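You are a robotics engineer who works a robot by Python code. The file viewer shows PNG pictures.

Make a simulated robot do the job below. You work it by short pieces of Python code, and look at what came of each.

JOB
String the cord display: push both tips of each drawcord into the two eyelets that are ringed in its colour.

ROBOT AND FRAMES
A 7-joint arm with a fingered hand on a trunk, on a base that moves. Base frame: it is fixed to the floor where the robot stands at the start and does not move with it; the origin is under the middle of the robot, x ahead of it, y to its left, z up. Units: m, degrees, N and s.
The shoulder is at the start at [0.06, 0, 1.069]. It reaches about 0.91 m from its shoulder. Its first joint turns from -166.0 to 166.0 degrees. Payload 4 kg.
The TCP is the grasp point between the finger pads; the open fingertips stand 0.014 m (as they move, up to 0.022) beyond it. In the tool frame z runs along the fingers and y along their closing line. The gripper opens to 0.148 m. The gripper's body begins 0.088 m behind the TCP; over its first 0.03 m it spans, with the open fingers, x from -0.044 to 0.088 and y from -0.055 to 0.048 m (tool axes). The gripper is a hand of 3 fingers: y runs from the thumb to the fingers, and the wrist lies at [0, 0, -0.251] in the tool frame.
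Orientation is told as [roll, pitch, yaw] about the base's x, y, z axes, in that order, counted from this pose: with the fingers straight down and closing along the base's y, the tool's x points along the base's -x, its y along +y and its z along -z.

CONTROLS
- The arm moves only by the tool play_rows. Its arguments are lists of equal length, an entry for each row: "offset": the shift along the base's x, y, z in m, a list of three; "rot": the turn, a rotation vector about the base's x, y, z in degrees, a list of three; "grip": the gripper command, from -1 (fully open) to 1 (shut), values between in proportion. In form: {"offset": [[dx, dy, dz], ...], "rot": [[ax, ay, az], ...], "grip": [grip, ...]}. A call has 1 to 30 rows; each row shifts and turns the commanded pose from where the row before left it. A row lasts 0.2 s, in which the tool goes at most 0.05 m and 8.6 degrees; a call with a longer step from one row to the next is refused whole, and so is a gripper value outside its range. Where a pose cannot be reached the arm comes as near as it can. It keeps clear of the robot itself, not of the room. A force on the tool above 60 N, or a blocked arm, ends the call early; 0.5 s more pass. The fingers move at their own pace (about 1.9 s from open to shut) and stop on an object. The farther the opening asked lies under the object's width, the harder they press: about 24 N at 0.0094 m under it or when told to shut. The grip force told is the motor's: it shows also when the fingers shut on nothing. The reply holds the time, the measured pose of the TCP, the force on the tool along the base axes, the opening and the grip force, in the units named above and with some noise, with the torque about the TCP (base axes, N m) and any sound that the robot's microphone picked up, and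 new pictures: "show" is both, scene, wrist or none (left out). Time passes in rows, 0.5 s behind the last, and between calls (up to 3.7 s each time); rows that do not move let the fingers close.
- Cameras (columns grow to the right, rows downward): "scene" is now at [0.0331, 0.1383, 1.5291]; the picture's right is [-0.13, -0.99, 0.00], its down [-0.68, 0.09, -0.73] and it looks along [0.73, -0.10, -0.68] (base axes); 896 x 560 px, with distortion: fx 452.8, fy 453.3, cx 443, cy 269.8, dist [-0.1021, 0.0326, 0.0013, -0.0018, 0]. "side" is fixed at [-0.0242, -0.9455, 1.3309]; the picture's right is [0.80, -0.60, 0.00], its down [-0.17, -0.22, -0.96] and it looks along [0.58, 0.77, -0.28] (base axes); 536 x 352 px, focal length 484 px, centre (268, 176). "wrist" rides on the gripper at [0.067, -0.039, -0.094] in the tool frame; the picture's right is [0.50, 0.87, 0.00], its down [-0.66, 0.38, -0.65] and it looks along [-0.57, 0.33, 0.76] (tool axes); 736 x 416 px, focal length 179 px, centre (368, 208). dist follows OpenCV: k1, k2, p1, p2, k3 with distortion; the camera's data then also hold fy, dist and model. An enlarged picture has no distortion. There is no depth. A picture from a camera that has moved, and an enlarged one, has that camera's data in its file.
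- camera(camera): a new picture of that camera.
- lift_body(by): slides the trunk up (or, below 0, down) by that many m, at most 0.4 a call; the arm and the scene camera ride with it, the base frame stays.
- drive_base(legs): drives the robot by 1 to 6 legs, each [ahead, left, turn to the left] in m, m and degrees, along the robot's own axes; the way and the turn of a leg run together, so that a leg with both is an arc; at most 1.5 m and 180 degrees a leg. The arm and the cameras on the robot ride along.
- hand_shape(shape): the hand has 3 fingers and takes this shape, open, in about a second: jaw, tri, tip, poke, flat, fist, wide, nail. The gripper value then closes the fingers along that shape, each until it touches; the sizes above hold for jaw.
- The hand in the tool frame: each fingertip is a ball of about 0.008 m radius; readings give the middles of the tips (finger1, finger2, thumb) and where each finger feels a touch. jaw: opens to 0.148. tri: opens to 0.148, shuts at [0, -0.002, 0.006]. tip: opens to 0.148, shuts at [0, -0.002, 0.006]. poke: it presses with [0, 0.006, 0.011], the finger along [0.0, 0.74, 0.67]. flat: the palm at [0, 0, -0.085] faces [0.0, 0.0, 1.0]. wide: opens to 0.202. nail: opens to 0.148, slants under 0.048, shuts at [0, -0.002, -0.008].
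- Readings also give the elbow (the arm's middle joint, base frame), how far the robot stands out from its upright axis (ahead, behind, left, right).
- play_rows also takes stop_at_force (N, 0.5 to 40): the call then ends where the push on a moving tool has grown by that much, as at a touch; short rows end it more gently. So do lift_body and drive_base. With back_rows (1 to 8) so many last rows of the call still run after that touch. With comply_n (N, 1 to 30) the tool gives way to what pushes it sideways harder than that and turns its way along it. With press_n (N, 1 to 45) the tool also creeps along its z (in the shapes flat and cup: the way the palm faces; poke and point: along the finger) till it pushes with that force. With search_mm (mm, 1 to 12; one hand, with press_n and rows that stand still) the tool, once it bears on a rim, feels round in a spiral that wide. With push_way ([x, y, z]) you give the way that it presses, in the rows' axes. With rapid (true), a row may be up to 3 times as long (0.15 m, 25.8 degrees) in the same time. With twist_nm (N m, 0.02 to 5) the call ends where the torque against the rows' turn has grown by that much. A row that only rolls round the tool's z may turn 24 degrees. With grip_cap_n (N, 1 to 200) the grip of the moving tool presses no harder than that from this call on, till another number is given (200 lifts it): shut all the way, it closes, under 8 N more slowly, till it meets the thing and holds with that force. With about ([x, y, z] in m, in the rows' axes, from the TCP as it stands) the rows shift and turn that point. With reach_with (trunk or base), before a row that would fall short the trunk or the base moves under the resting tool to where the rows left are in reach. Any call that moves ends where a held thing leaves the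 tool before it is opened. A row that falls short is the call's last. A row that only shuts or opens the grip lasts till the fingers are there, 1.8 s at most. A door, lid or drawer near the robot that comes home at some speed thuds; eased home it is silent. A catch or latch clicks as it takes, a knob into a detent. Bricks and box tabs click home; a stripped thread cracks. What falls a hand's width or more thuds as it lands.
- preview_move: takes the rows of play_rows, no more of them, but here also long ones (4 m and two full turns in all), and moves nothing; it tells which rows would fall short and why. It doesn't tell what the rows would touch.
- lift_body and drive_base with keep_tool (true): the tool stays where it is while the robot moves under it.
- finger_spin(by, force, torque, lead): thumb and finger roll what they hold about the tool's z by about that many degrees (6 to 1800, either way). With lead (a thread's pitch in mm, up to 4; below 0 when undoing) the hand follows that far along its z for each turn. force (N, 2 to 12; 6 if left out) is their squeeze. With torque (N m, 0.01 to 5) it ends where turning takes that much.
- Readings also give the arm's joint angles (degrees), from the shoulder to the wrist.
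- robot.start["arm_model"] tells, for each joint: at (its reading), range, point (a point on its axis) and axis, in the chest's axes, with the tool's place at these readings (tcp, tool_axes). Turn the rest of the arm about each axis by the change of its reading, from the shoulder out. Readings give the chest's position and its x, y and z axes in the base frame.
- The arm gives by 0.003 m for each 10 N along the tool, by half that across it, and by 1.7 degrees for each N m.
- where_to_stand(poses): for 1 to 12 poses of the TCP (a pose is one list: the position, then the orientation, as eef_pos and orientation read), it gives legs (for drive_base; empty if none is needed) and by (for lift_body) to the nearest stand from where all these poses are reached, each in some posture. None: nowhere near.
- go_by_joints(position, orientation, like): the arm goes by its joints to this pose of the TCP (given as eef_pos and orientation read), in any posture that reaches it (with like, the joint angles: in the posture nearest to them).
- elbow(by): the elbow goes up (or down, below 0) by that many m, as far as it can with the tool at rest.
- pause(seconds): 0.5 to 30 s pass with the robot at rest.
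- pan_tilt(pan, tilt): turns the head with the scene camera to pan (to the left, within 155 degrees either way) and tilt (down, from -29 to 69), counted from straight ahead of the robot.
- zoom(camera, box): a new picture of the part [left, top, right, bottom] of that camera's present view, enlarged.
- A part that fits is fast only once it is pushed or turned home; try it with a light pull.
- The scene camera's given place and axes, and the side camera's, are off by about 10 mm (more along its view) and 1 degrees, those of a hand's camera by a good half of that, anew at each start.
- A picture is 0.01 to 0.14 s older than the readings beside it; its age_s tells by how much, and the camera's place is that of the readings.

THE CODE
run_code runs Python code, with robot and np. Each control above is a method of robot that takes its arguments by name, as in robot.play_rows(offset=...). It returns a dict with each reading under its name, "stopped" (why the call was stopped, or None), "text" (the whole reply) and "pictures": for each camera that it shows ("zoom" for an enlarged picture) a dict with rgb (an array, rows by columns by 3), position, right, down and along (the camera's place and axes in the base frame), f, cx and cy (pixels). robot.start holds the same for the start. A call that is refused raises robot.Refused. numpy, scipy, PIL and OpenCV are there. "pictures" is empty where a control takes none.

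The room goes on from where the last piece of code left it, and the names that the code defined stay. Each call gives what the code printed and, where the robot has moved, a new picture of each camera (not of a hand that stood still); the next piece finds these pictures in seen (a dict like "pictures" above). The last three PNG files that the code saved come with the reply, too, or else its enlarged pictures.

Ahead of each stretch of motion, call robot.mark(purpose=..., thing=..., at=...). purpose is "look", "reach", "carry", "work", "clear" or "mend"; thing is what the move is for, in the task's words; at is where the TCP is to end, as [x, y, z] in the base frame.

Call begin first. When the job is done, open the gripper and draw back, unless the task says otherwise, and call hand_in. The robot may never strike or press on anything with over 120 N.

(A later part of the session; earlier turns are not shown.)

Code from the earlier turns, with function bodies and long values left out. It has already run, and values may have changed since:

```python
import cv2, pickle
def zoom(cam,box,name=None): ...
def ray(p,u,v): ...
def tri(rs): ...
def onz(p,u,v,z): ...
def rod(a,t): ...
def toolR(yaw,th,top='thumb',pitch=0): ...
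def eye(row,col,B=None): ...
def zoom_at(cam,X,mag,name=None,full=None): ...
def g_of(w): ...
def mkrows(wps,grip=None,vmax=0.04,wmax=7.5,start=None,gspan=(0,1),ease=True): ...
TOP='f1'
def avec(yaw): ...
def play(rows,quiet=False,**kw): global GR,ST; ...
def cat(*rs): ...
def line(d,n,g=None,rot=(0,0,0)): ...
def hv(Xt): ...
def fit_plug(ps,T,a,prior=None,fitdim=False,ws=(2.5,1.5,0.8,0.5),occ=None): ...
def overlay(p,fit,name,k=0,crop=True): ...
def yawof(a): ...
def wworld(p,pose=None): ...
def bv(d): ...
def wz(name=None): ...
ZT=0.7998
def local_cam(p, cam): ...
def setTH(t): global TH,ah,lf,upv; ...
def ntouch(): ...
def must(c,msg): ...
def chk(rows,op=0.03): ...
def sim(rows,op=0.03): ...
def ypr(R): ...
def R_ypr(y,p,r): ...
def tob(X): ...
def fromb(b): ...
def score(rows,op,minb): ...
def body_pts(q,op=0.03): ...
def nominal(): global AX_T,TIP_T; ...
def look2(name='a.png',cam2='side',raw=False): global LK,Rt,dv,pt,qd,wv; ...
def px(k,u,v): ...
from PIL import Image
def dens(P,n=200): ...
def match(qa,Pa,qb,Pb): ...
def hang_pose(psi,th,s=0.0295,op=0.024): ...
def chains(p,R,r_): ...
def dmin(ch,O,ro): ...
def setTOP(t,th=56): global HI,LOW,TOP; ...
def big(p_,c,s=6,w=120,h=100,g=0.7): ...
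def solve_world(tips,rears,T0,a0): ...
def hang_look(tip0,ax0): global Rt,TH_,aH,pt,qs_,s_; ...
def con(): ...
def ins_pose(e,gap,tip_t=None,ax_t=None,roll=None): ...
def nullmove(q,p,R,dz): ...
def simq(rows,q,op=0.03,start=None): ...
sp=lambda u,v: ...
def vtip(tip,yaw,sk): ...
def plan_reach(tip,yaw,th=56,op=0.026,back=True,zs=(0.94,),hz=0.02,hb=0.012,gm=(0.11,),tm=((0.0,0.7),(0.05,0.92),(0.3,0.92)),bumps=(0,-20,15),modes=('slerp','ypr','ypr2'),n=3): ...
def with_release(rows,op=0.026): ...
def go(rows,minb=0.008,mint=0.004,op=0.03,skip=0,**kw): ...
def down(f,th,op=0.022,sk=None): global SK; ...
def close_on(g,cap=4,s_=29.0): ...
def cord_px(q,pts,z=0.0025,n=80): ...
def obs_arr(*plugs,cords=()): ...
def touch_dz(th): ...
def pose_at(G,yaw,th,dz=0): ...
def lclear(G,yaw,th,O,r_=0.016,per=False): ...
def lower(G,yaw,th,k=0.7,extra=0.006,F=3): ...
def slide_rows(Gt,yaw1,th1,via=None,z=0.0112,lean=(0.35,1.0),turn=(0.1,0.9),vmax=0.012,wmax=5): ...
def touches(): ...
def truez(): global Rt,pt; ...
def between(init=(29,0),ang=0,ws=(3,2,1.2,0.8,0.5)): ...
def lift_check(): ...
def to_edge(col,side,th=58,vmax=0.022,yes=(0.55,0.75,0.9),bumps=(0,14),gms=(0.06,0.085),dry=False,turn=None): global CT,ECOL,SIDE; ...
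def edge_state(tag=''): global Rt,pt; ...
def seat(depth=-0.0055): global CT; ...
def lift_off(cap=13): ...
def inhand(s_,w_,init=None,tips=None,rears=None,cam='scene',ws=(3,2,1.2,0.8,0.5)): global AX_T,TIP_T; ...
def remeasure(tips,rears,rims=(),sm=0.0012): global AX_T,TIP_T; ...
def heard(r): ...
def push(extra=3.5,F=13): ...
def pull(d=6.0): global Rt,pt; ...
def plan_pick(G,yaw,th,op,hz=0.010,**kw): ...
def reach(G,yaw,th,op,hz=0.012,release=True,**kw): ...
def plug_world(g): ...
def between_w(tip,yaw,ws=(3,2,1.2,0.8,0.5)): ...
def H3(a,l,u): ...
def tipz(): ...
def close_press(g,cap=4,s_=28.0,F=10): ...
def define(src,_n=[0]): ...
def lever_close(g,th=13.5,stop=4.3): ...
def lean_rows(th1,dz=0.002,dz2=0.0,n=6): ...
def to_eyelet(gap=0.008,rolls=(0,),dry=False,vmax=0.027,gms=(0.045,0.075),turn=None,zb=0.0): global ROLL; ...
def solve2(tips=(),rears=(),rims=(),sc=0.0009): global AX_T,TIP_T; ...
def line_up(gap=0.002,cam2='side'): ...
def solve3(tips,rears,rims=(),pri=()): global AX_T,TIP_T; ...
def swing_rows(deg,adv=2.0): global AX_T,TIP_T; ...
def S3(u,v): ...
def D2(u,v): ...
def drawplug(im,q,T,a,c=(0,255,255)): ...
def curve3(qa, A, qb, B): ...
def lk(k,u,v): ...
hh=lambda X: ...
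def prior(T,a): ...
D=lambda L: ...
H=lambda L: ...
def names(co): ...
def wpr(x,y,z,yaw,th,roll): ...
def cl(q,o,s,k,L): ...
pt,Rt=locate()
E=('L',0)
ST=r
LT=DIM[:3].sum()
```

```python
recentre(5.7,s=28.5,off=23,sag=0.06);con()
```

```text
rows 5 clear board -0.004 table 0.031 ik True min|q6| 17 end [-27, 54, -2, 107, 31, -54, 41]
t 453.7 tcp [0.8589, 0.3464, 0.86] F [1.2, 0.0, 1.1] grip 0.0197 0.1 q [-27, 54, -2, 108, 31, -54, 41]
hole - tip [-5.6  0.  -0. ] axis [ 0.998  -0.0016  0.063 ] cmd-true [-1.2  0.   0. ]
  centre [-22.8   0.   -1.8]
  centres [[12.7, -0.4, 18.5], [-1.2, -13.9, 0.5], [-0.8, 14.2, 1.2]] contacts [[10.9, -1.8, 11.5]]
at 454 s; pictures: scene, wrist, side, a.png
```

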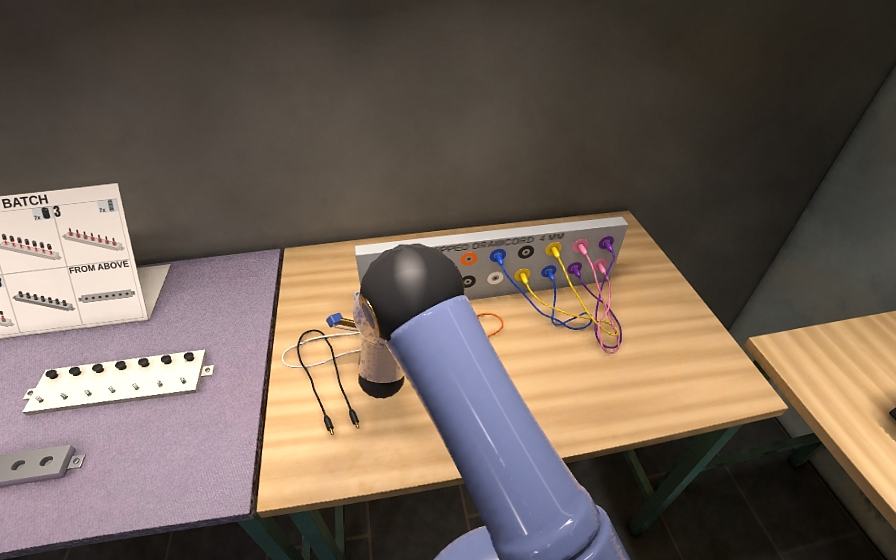

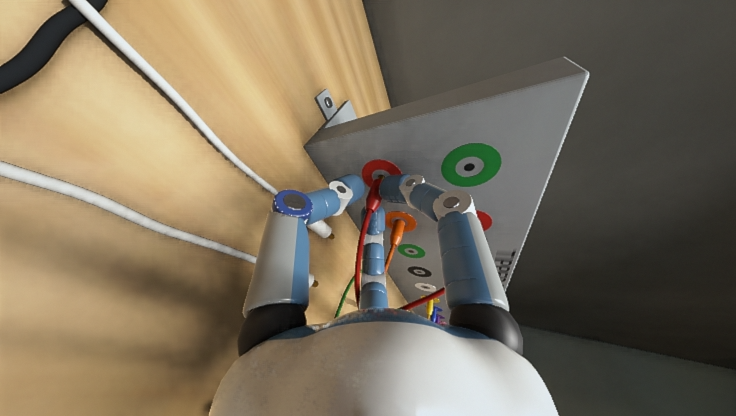

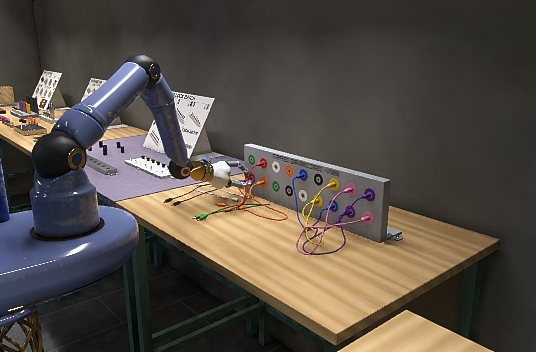

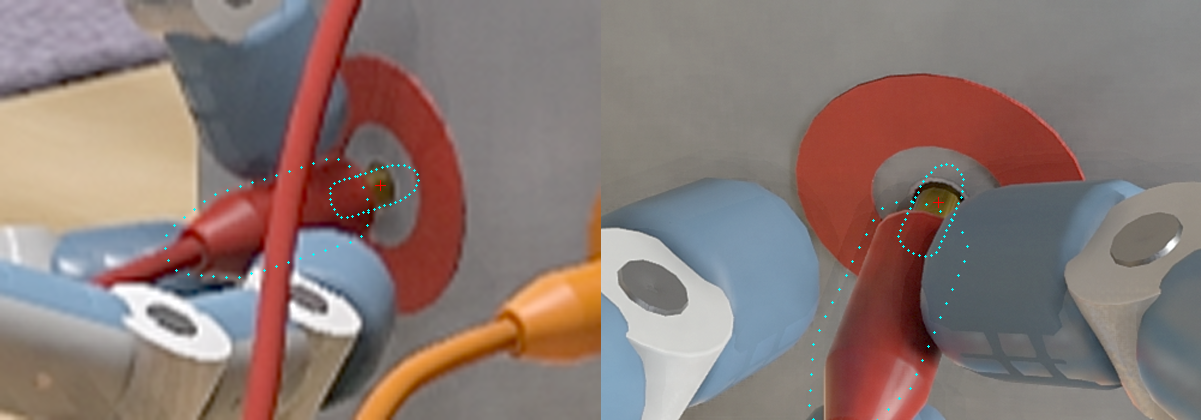

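```python
look3(box=(315,160,438,230))
```

```text
at 454 s; pictures: b.png
```

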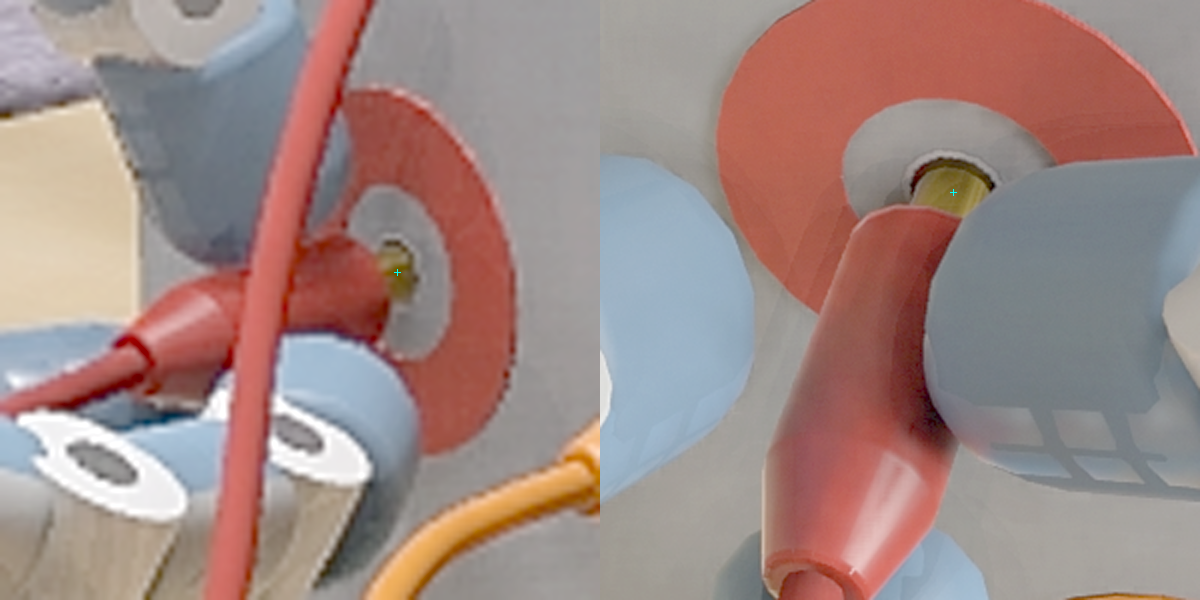

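```python
clamp([(0,133,366),(1,815,582)])
```

```text
depth 5.5 axis [ 0.9948 -0.088   0.0511] e 0.1
  shift [0.5 2.  0.6]
t 454.6 tcp [0.8605, 0.3438, 0.8604] F [1.2, 0.8, 1.6] grip 0.0165 9.6 q [-26, 54, -2, 108, 30, -54, 41]
  centres [[11.4, 0.5, 17.3], [-0.1, -10.6, 4.0], [-0.0, 10.6, 3.2]] contacts [[10.8, 0.7, 11.9], [-0.3, -3.6, 6.5], [1.2, 5.8, 5.1]]
  force [ 1.  -0.6  1. ]
hole - tip [-6.4  0.1 -0.8] axis [ 0.9947 -0.0878  0.0529] cmd-true [-2.1 -0.3 -0.4]
at 455 s; pictures: scene, wrist, side, a.png
```

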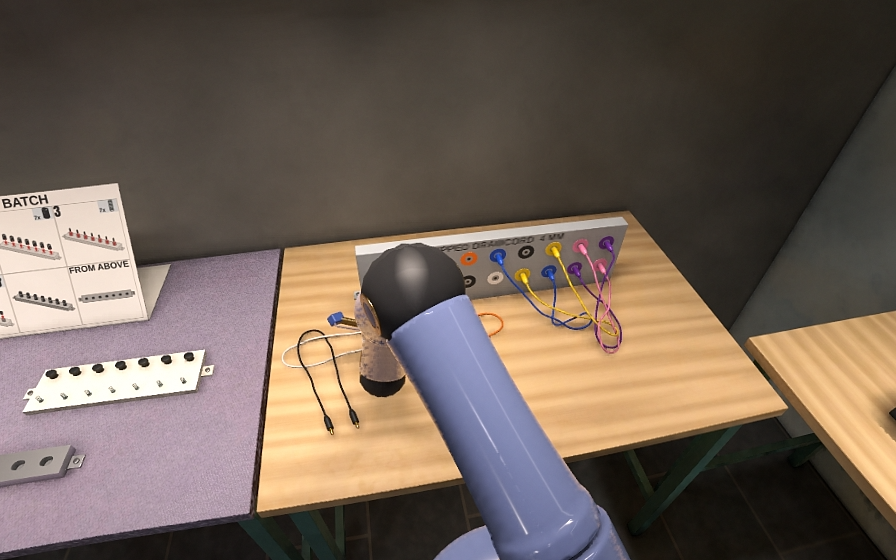

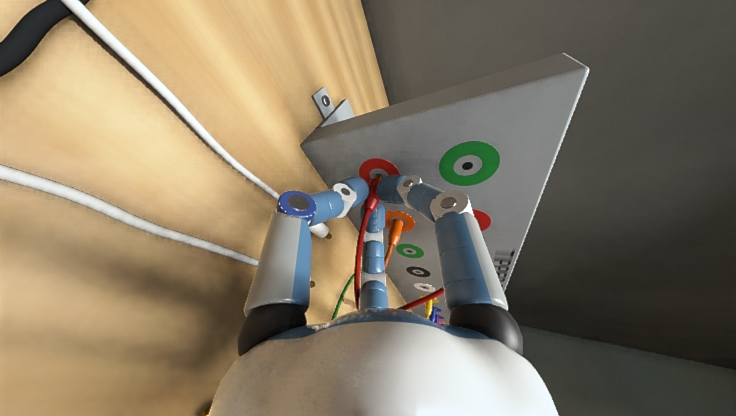

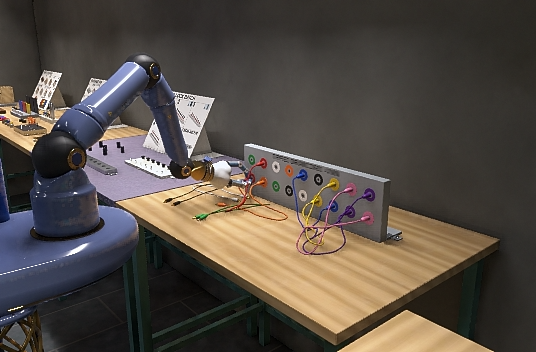

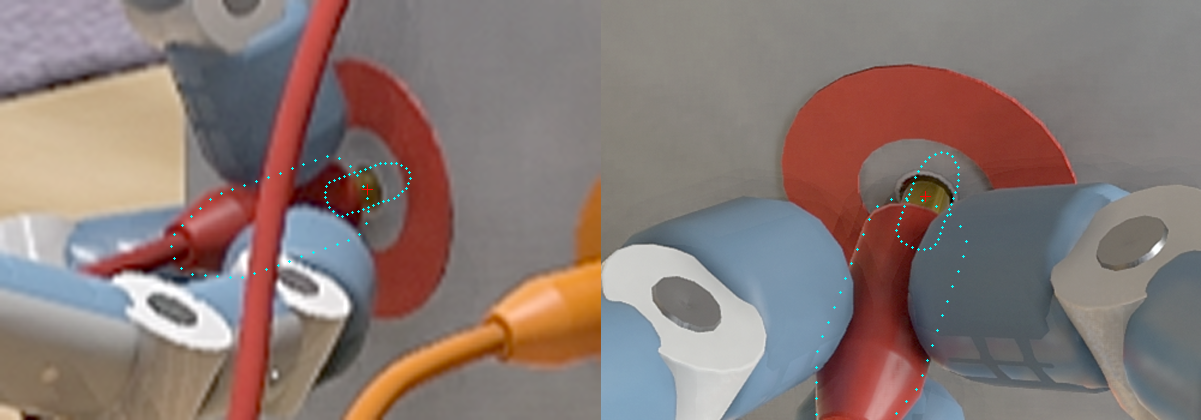

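```python
straighten(1.2);must(ntouch()==3,'grip');home()
```

```text
t 455.7 tcp [0.8601, 0.3474, 0.8624] F [-3.2, 0.5, 1.7] grip 0.0153 14.1 q [-29, 53, -2, 105, 42, -50, 35]
  centres [[11.4, 0.5, 17.3], [0.4, -9.7, 3.8], [-0.0, 10.6, 3.2]] contacts [[10.7, 0.7, 11.3], [0.5, -4.8, 5.9], [1.1, 5.8, 5.0]]
  force [-3.2 -0.7  1.7]
hole - tip [-6.9  0.2 -0.8] axis [ 1.      0.0014 -0.0003] cmd-true [-1.4  0.  -1.1]
t 456.9 tcp [0.8679, 0.3475, 0.8631] F [-6.3, -1.0, 3.4] grip 0.0143 14.0 q [-29, 54, -2, 103, 42, -49, 34] heard: snap
  centres [[11.7, 0.5, 16.8], [0.3, -8.9, 2.9], [-0.0, 10.6, 3.2]] contacts [[11.5, 1.1, 10.9], [1.6, -4.5, 5.1], [1.9, 6.4, 5.2]]
  force [-6.3  0.6  3.4] ['heard: snap']
hole - tip [-13.8   0.7  -0.9] axis [1.     0.0031 0.0026] cmd-true [ 1.9  0.6 -0.8]
t 458.0 tcp [0.8666, 0.3474, 0.8614] F [1.6, 0.6, 2.4] grip 0.0134 14.6 q [-29, 54, -2, 104, 42, -49, 34]
  pull 1.6 N, hole-tip [-12.6   0.4  -0.4]
11 done
at 458 s; pictures: scene, wrist, side, a.png
```

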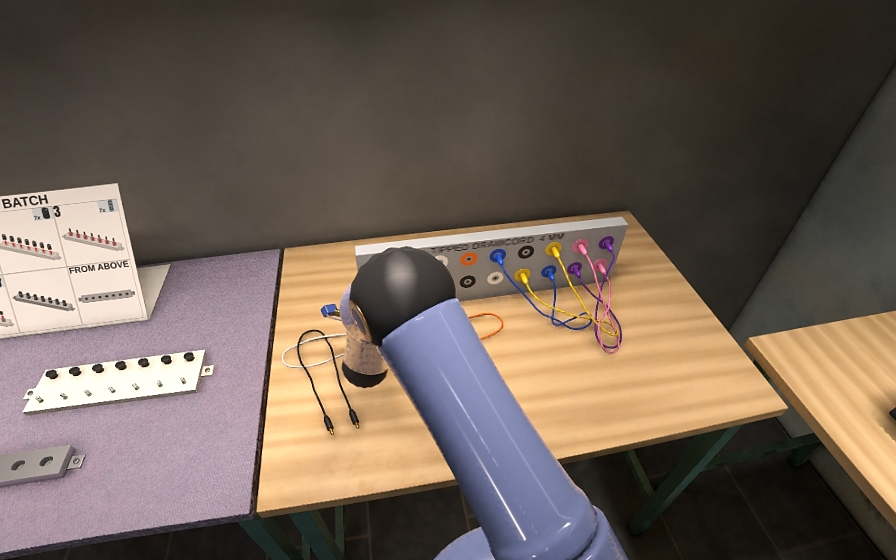

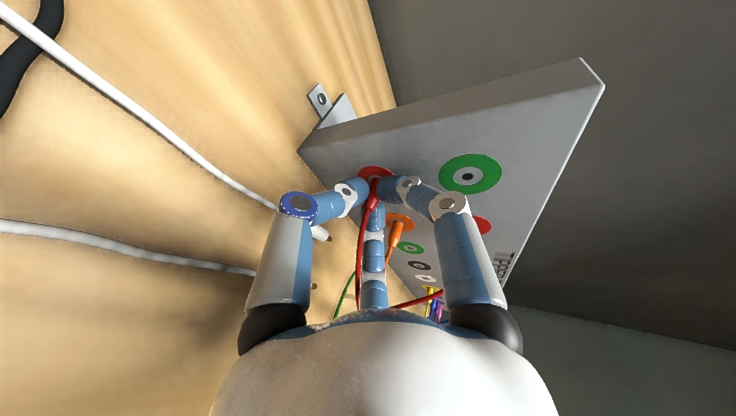

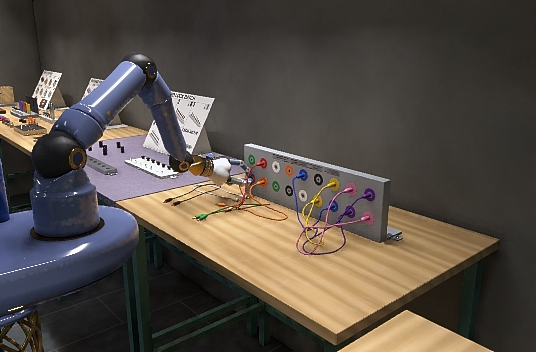

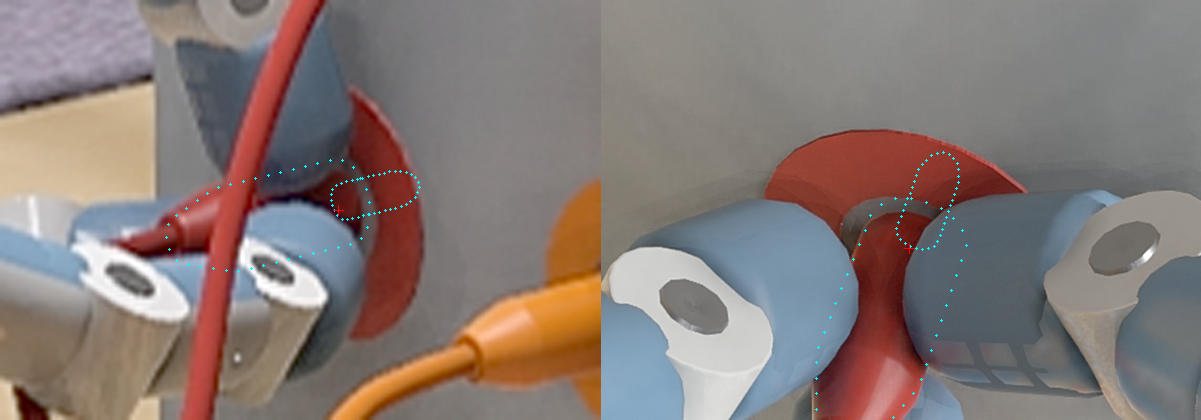

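```python
s1=zoom('side',[185,180,285,245]);Image.fromarray(cv2.resize(s1['rgb'],None,fx=2,fy=2,interpolation=cv2.INTER_CUBIC)).save('s.png')
s2=zoom('side',[160,170,260,235]);Image.fromarray(cv2.resize(s2['rgb'],None,fx=2,fy=2,interpolation=cv2.INTER_CUBIC)).save('s2.png')
```

```text
at 458 s; pictures: s.png, s2.png
```

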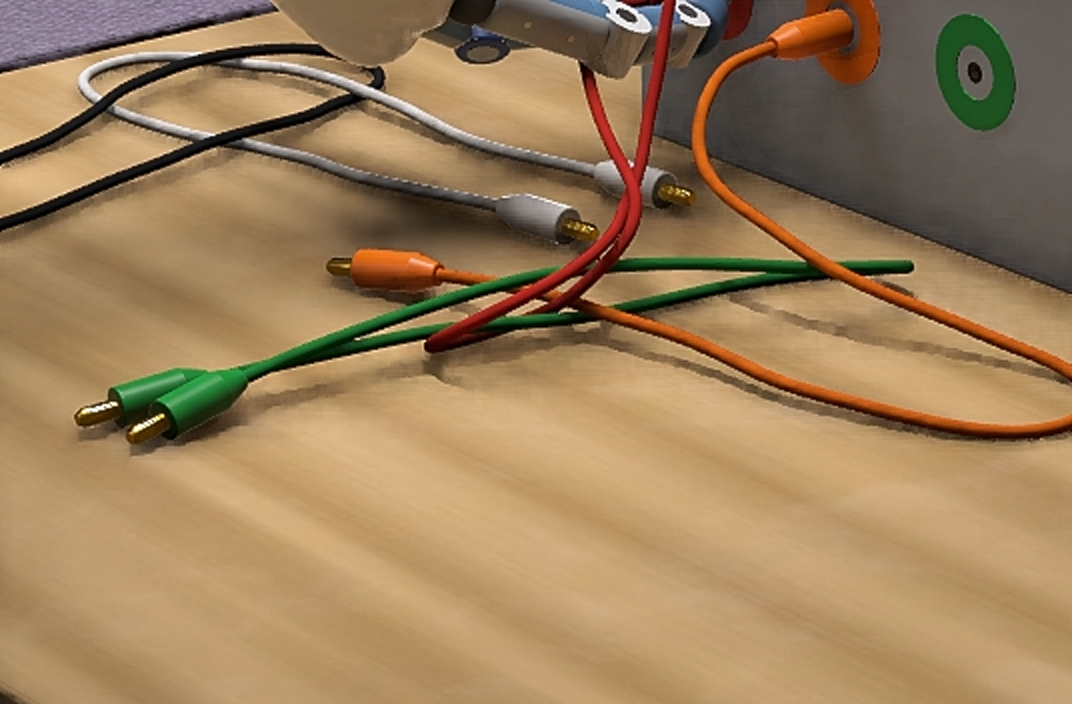

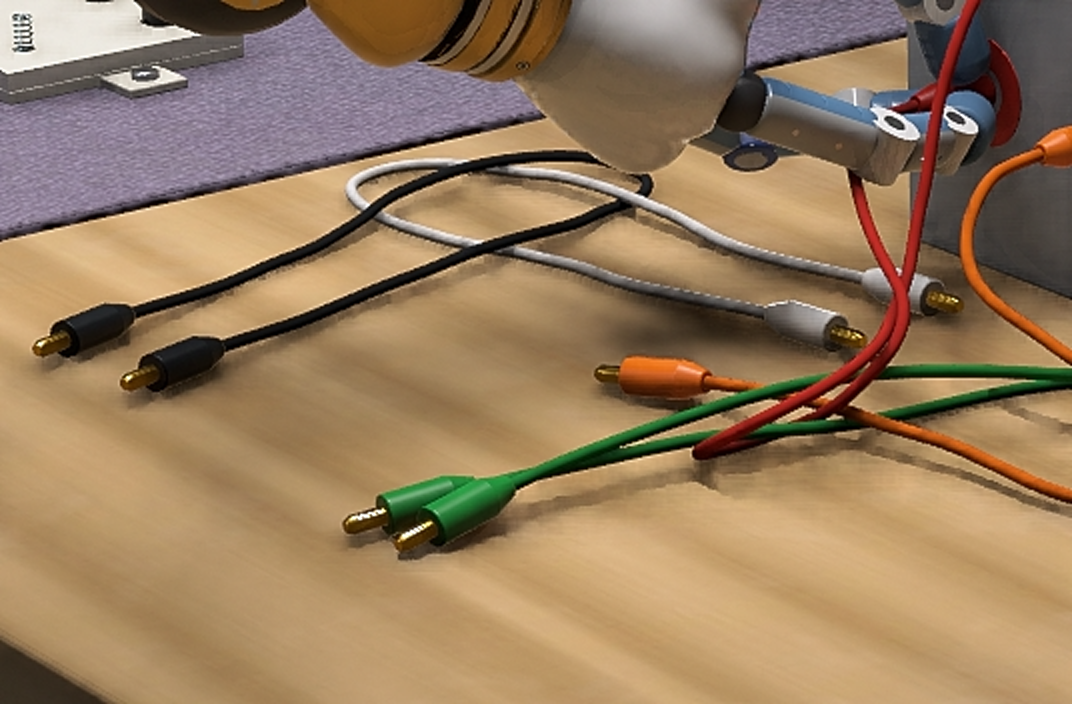

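```python
COL='green'
s3=zoom_at('side',np.array([0.62,0.23,0.81]),6);qs=local_cam(s3,'side');q1=local_cam(s1,'side')
A=onz(q1,128/2,437/2,ZT+0.0035);B=onz(q1,245/2,378/2,ZT+0.014);print(A,B,np.linalg.norm(A-B),yawof(A-B))
f=fit_plug([qs],A,A-B,prior=lambda T,a:[(T[2]-ZT-0.003)/0.0005],ws=(2,1.2,0.7,0.5));print(f['T'],f['a'],yawof(f['a']),f['n'],f['inl']);overlay(qs,f,'a.png')
print('left',onz(q1,76/2,418/2,ZT+0.004),onz(q1,205/2,377/2,ZT+0.010))
GT,GA=f['T'],f['a'];GY=yawof(GA)%360;P_=GT-GA*(LT+0.012);print(P_)
W=[wpr(0.79,0.35,0.90,5,64,5),wp(0.735,0.335,0.93,45,58),wp(0.69,0.295,0.925,95,47),wp(0.665,0.25,0.895,140,34),wp(P_[0]+0.004,P_[1],P_[2]+0.028,GY,27)]
rows=leave(W,op=0.012,op0=0.024,back=(-25,0,6),first=(-0.5,0,0,0.0135),dry=True);print(sim(rows,0.02)[1][::2].round())
```

```text
[0.614  0.2417 0.8033] [0.6491 0.2376 0.8138] 0.0368363450562749 173.28988320935787
[0.6147 0.2434 0.8028] [-0.8807  0.317  -0.3519] 160.20586592711956 66 31
left [0.609  0.262  0.8038] [0.6458 0.2543 0.8098]
[0.6605 0.2269 0.8211]
  rows 25 board 0.000 table 0.033 ik True q6 36 margin 1 step 19 [  -9.   47.   -9.   86. -163.  -74.   73.]
[[ -29.   54.   -2.  104.   42.  -49.   34.]
 [ -30.   51.   -2.  108.   42.  -51.   35.]
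 [ -26.   37.    1.  124.   31.  -48.   43.]
 [ -15.   30.    5.  131.    2.  -42.   53.]
 [   2.   27.   12.  131.  -34.  -37.   67.]
 [  15.   28.   17.  126.  -71.  -36.   85.]
 [  18.   30.   17.  119. -101.  -42.  101.]
 [  17.   33.   13.  110. -121.  -52.  109.]
 [  14.   37.   11.  100. -136.  -63.  110.]
 [  12.   40.   10.   93. -146.  -70.  106.]
 [   9.   42.   10.   88. -156.  -75.  101.]
 [   4.   44.    6.   85. -163.  -78.   92.]
 [  -7.   47.   -7.   85. -163.  -75.   76.]]
at 458 s; pictures: a.png
```

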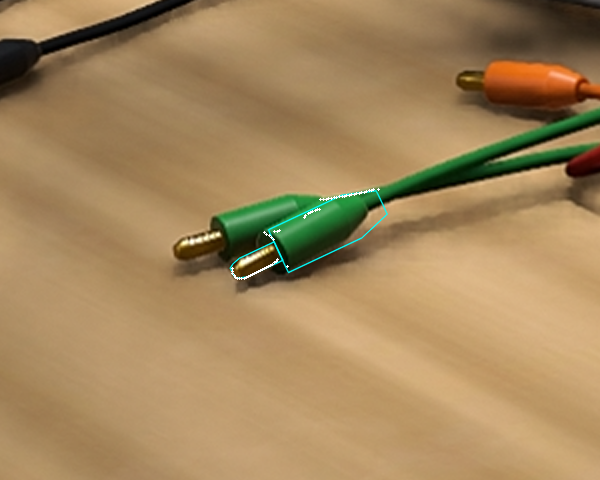

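```python
W=[wpr(0.79,0.35,0.90,5,64,5),wp(0.735,0.335,0.93,45,58),wp(0.69,0.295,0.925,95,47),wp(0.668,0.255,0.895,140,34),wp(0.668,0.238,0.857,170,28)]
leave(W,op=0.014,op0=0.024,back=(-25,0,6),first=(-0.5,0,0,0.0135),minb=-0.003);E=('L',2);setTH(28)
w1=zoom('wrist',[270,120,470,260],'w.png');s1=zoom_at('side',np.array([0.65,0.23,0.815]),6);Image.fromarray(cv2.resize(s1['rgb'],None,fx=2,fy=2,interpolation=cv2.INTER_CUBIC)).save('s.png');c1=zoom_at('scene',np.array([0.65,0.23,0.815]),6,'c.png')
```

```text
rows 26 clear board 0.000 table 0.033 ik True min|q6| 36 end [-14, 49, -14, 81, -163, -79, 66]
t 463.7 tcp [0.6631, 0.2383, 0.867] F [-0.2, -0.7, 0.2] grip 0.0159 0.1 q [-16, 50, -17, 82, -161, -79, 64]
  only 0 eyelets
  true z of tips [70.0, 62.5, 61.9] contacts [] cmd-true [-0.2  0.3 -1.3]
at 464 s; pictures: scene, wrist, side, w.png, s.png, c.png
```

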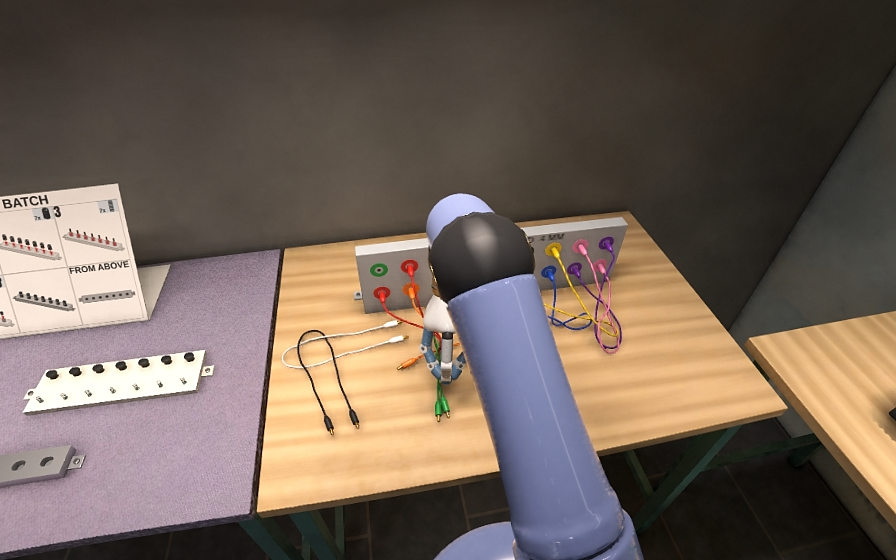

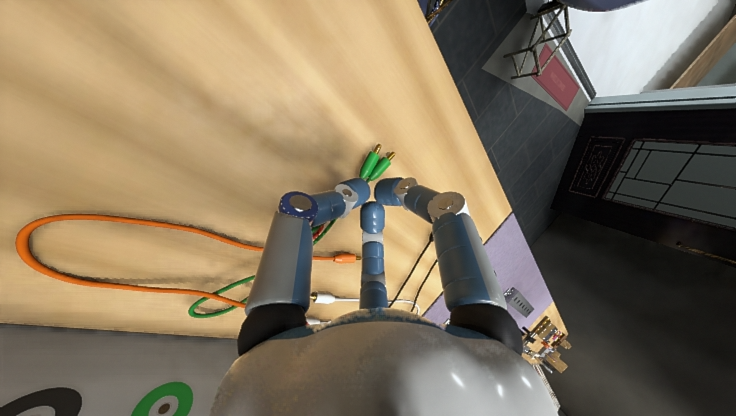

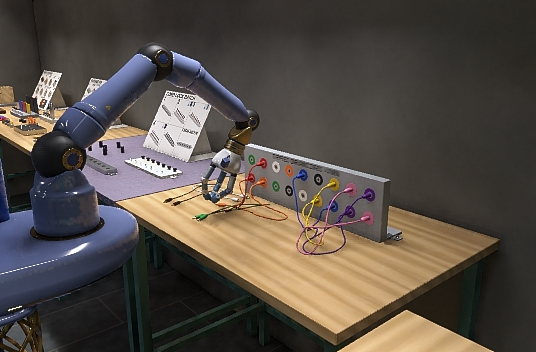

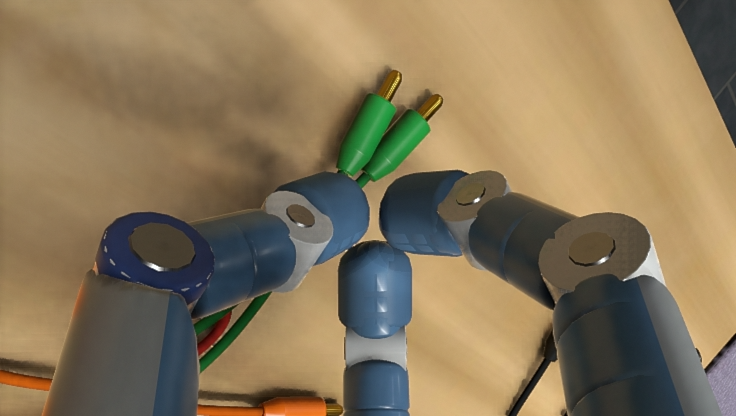

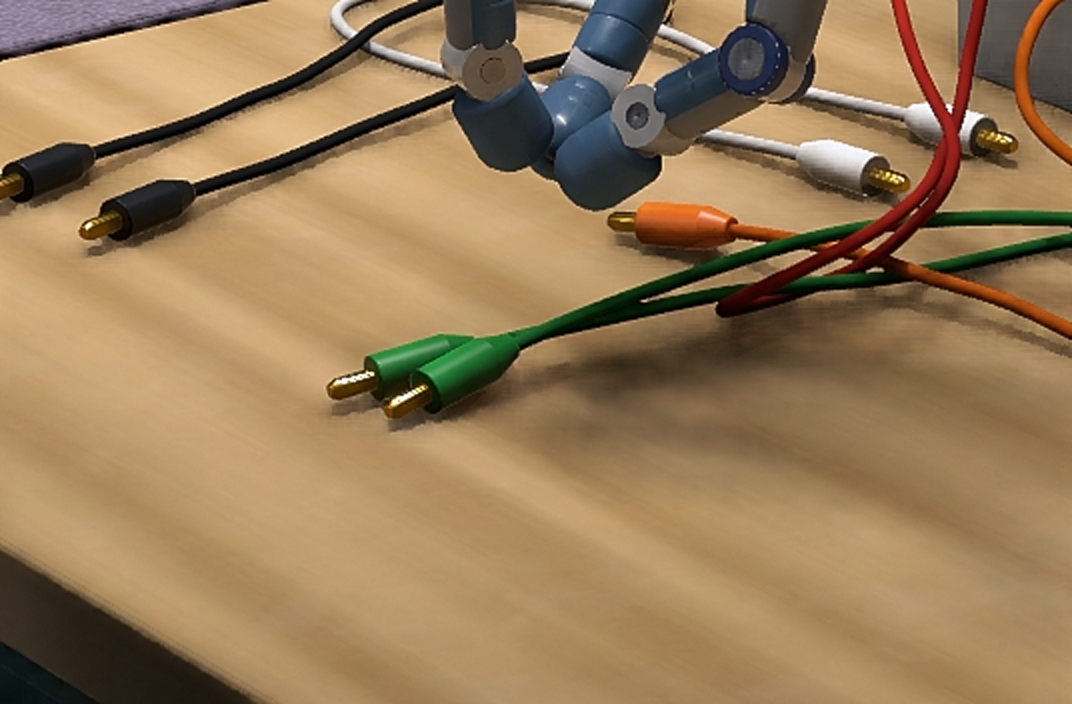

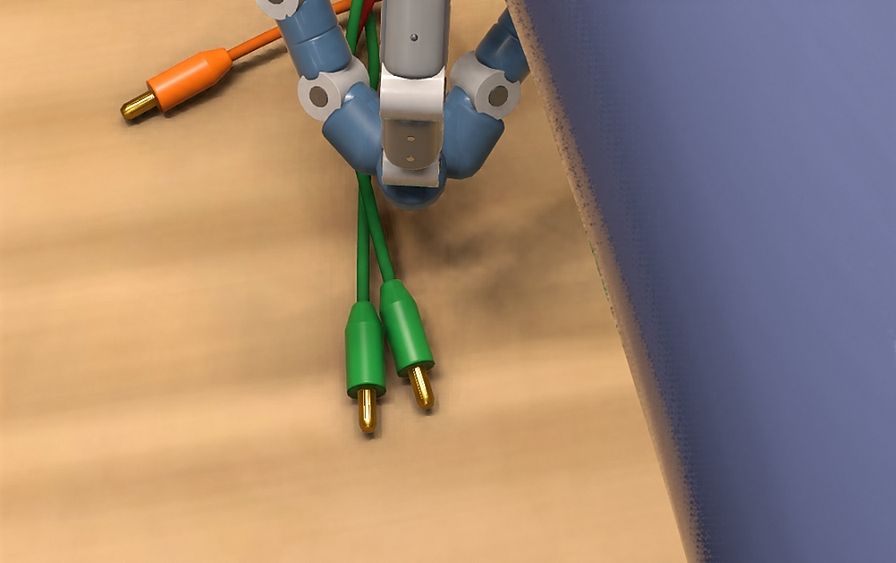

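```python
qs=local_cam(s1,'side');qc=local_cam(c1,'scene');qw=wworld(w1,(pt,Rt))
print('R tip',tri([ray(qc,429,408),ray(qs,384/2,411/2),ray(qw,398,71)]));print('L tip',tri([ray(qc,368,432),ray(qs,328/2,391/2),ray(qw,440,95)]))
print('right');GR_=curve3(qc,[(391,282),(385,262),(380,245),(375,225),(369,203),(363,180),(352,45),(356,5)],qs,H([(510,344),(545,330),(590,312),(640,292),(700,270),(760,251),(820,236),(880,224),(940,218)]))
print('left');GL_=curve3(qc,[(363,302),(363,280),(363,260),(363,240),(364,220),(374,80),(372,40)],qs,H([(460,346),(500,340),(540,332),(590,321),(640,309),(690,298),(740,290),(800,286),(870,278)]))
print(onz(qs,722/2,312/2,ZT+0.012))
```

```text
R tip (array([0.613 , 0.2404, 0.8042]), [np.float64(0.0004208784542002804), np.float64(0.0003218830079672252), np.float64(0.0004542205923129638)])
L tip (array([0.6071, 0.2591, 0.805 ]), [np.float64(0.00019305235538775282), np.float64(0.00019577875561854462), np.float64(4.193101747459181e-06)])
right
   (391, 282) [0.6527 0.2467 0.8112] h 11.4 e 0.1
   (385, 262) [0.6596 0.2477 0.8116] h 11.8 e 0.0
   (380, 245) [0.6655 0.2486 0.812 ] h 12.2 e 0.0
   (375, 225) [0.6726 0.2493 0.8126] h 12.8 e 0.0
   (369, 203) [0.6803 0.2504 0.8132] h 13.4 e 0.1
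   (363, 180) [0.6888 0.2513 0.8138] h 14.0 e 0.1
   (352, 45) [0.738  0.2494 0.8185] h 18.7 e 0.1
   (356, 5) [0.7535 0.2464 0.8195] h 19.7 e 0.0
left
   (363, 302) [0.6477 0.256  0.8094] h 9.6 e 0.0
   (363, 280) [0.6556 0.2551 0.8091] h 9.3 e 0.0
   (363, 260) [0.6626 0.2543 0.8092] h 9.4 e 0.0
   (363, 240) [0.6697 0.2535 0.8093] h 9.5 e 0.0
   (364, 220) [0.6768 0.2524 0.8095] h 9.7 e 0.0
   (374, 80) [0.7294 0.2431 0.81  ] h 10.2 e 0.0
   (372, 40) [0.7473 0.2417 0.808 ] h 8.2 e 0.1
[0.7058 0.2319 0.8118]
at 464 s; pictures: none, as the robot has not moved
```

```python
GP_=np.array([0.6640,0.2484,ZT+0.0121]);GY=188.5;setTH(36)
def wpm(X,yaw,th,roll,dz=0.0):
    # pose with the middle of the two closed lower fingertips at X
    R=rod(avec(yaw),np.radians(-roll))@toolR(yaw,th,TOP);return (np.array(X)+[0,0,dz]-R@MLOW,R)
MLOW=np.array([-0.0035,-0.002,0.006]);print(hv(MLOW))
rows=mkrows([wpm(GP_,GY,36,12,0.016)],vmax=0.015,wmax=6);rows['grip']=[g_of(0.012)]*len(rows['grip']);chk(rows,0.012);print(robot.preview_move(**rows)['text'])
rows2=mkrows([wpm(GP_,GY,36,12,0.016),wpm(GP_,GY,36,12,0.0012)],vmax=0.015,wmax=6);chk(rows2,0.008)
```

```text
[ 3.4 -0.   2.2]
  rows 6 clear board 0.055 table 0.014 ik True min|q6| 80 end [-12, 61, -12, 68, -163, -90, 45]
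every row is in reach
fingertips at the last pose, as now bent (base frame): [[0.656, 0.245, 0.839], [0.667, 0.257, 0.832], [0.669, 0.239, 0.827]]
  rows 6 clear board 0.047 table 0.000 ik True min|q6| 81 end [-12, 62, -11, 68, -163, -88, 45]
at 464 s; pictures: scene, wrist, side
```

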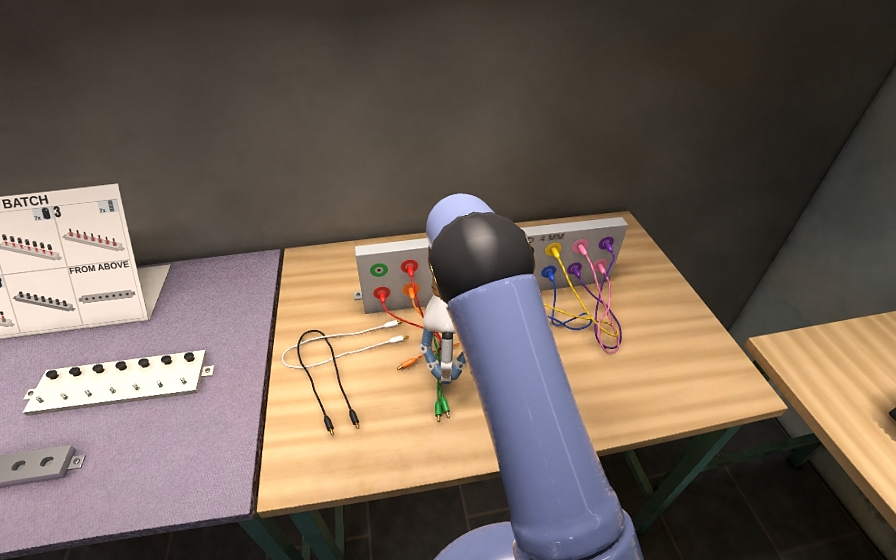

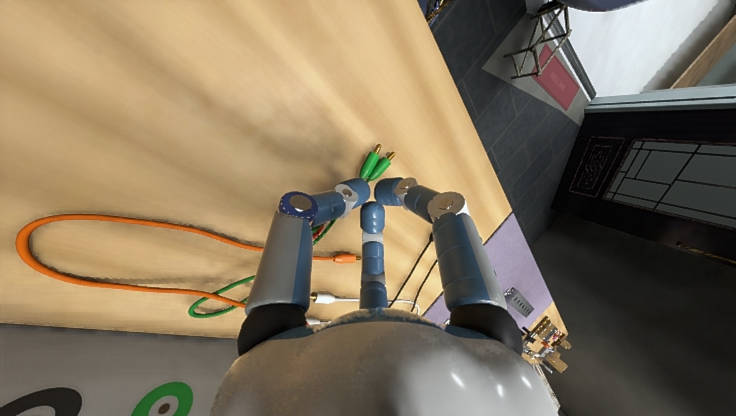

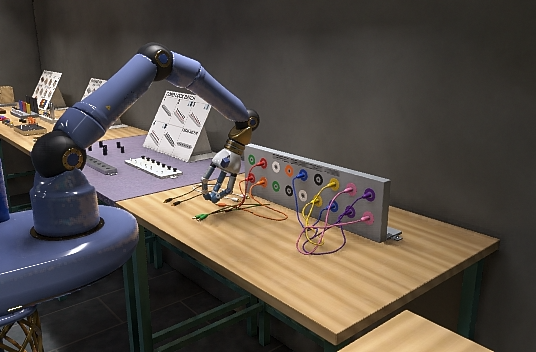

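```python
con();rows['grip']=[g_of(0.014)]*len(rows['grip'])
robot.mark(purpose='reach',thing='green drawcord, just behind its tip',at=wpm(GP_,GY,36,12,0.001)[0].tolist())
go(rows,minb=0.004,mint=0.0,op=0.014);truez();con();print([(pt+Rt@np.array(x)).round(4) for x in ST['fingertips']])
w1=wz('w.png');s1=zoom_at('side',np.array([0.66,0.24,0.815]),6);Image.fromarray(cv2.resize(s1['rgb'],None,fx=2,fy=2,interpolation=cv2.INTER_CUBIC)).save('s.png');c1=zoom_at('scene',np.array([0.65,0.23,0.815]),6,'c.png')
```

```text
centres [[12.4, -1.2, 13.3], [0.2, -8.4, 4.0], [0.8, 9.8, 3.5]] contacts []
  rows 6 clear board 0.055 table 0.013 ik True min|q6| 80 end [-12, 61, -12, 68, -163, -90, 45]
t 465.4 tcp [0.6659, 0.2472, 0.8367] F [0.0, 0.4, -0.5] grip 0.0148 0.1 q [-21, 64, -29, 68, -150, -94, 37]
  only 0 eyelets
  true z of tips [41.2, 31.4, 26.0] contacts [] cmd-true [-2.2 -0.7 -2. ]
  centres [[16.9, 0.1, 13.5], [0.9, -12.4, 0.9], [0.0, 12.5, 0.6]] contacts []
[array([0.6532, 0.2446, 0.841 ]), array([0.6668, 0.2617, 0.8312]), array([0.6713, 0.2377, 0.8258])]
at 465 s; pictures: scene, wrist, side, w.png, s.png, c.png
```

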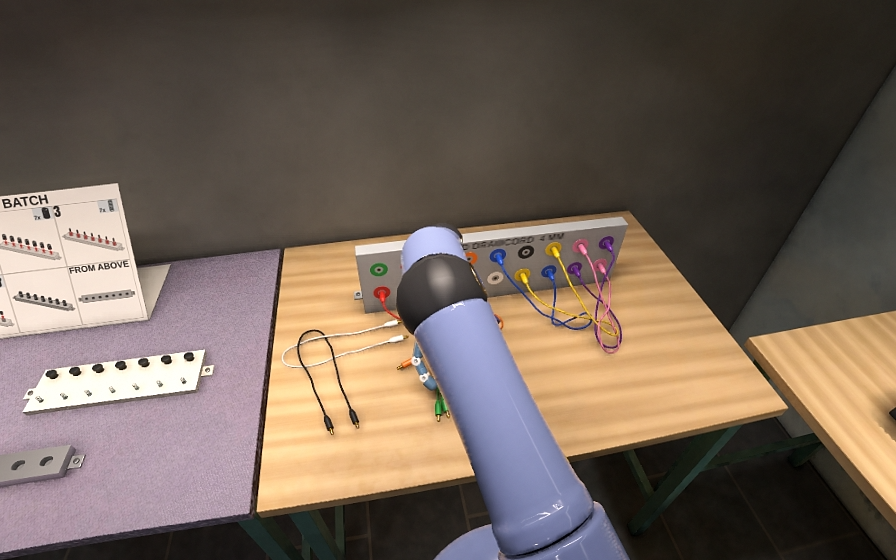

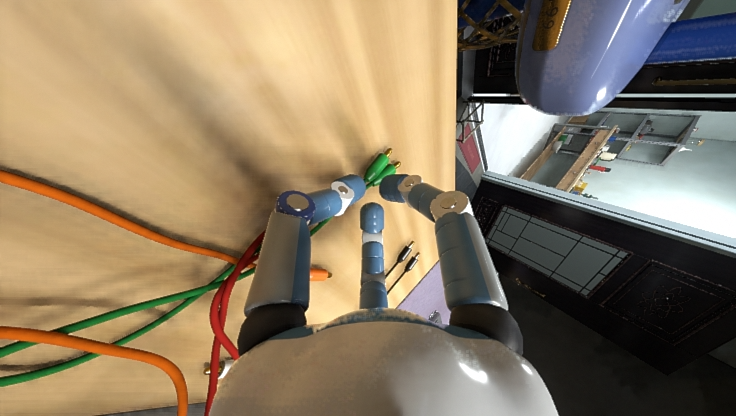

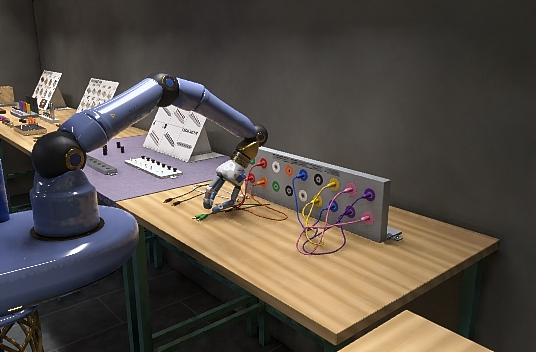

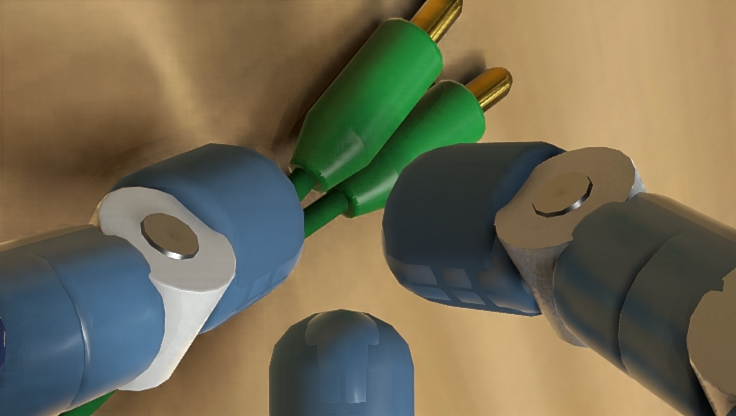

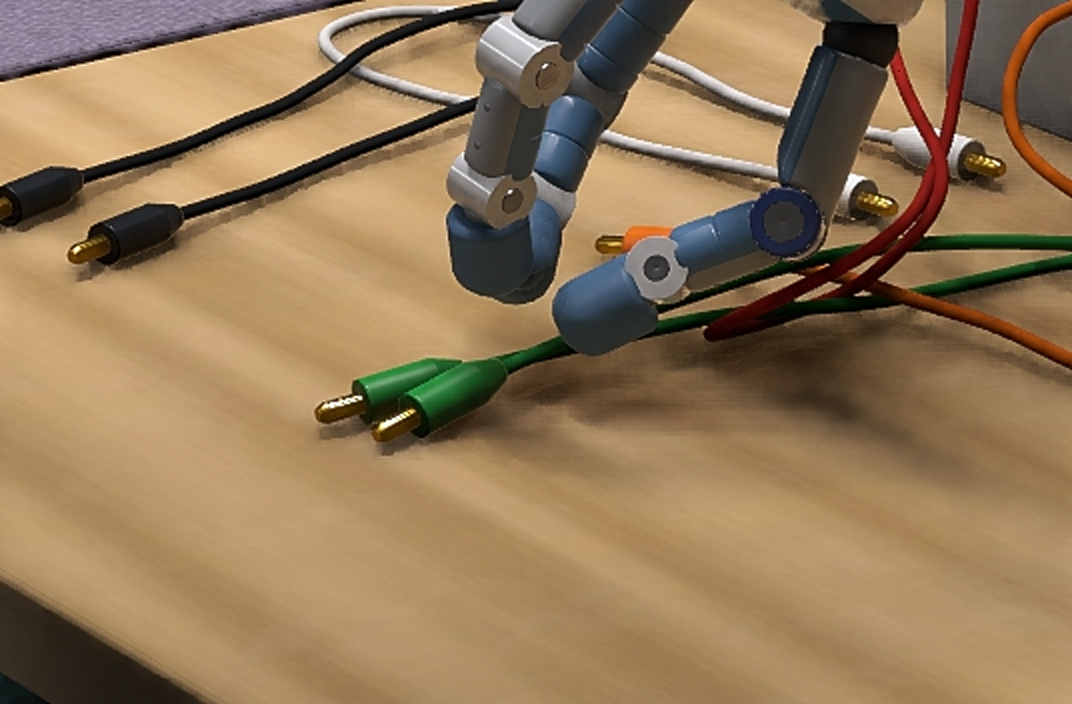

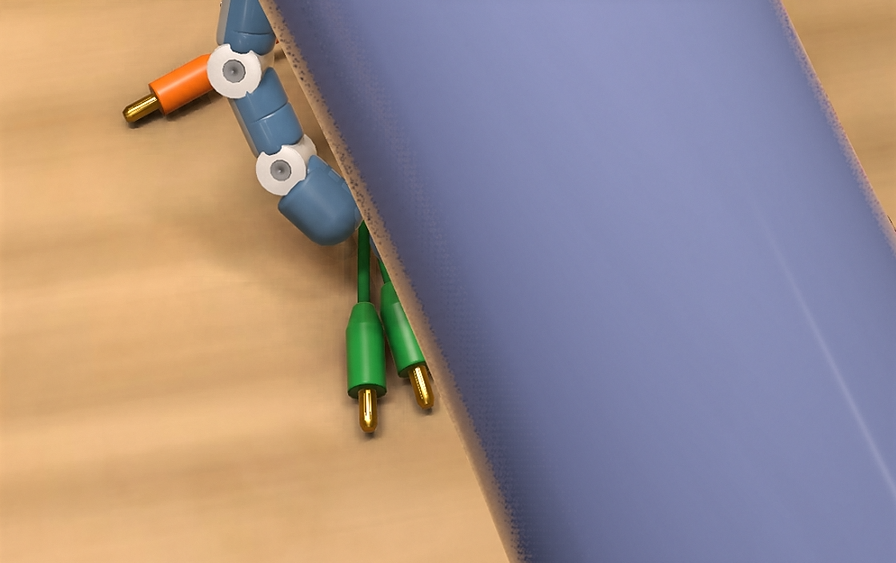

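```python
qw=wworld(w1,(pt,Rt));Xr=onz(qw,307,178,ZT+0.0114);print(Xr,pt+Rt@MLOW)
tg=GP_+(Xr-[0.6527,0.2467,ZT+0.0114])*0.7+[-0.0003,0,0.0008];d=tg-(pt+Rt@MLOW);print(d)
rows=cat(line([d[0],d[1],d[2]+0.009],1,g_of(0.014)),line([0,0,-0.006],2,g_of(0.0108)),line([0,0,-0.003],1,g_of(0.006)),line([0,0,0],1,1.0))
r=play(rows,grip_cap_n=10);con();truez();w1=wz('w.png');s1=zoom_at('side',np.array([0.66,0.24,0.815]),6);Image.fromarray(cv2.resize(s1['rgb'],None,fx=2,fy=2,interpolation=cv2.INTER_CUBIC)).save('s.png')
```

```text
[0.6525 0.2476 0.8112] [0.6662 0.2491 0.8299]
[-0.0026 -0.0001 -0.0172]
t 466.9 tcp [0.6636, 0.2471, 0.8185] F [0.0, -0.4, 0.5] grip 0.0069 4.5 q [-22, 66, -30, 68, -148, -92, 36]
  centres [[12.1, -0.7, 10.9], [2.8, -7.9, 2.8], [2.1, 8.2, 2.8]] contacts [[11.1, -0.5, 4.6]]
  only 0 eyelets
  true z of tips [19.9, 13.3, 10.0] contacts [13.6] cmd-true [-2.6 -0.1 -0.3]
at 467 s; pictures: scene, wrist, side, w.png, s.png
```

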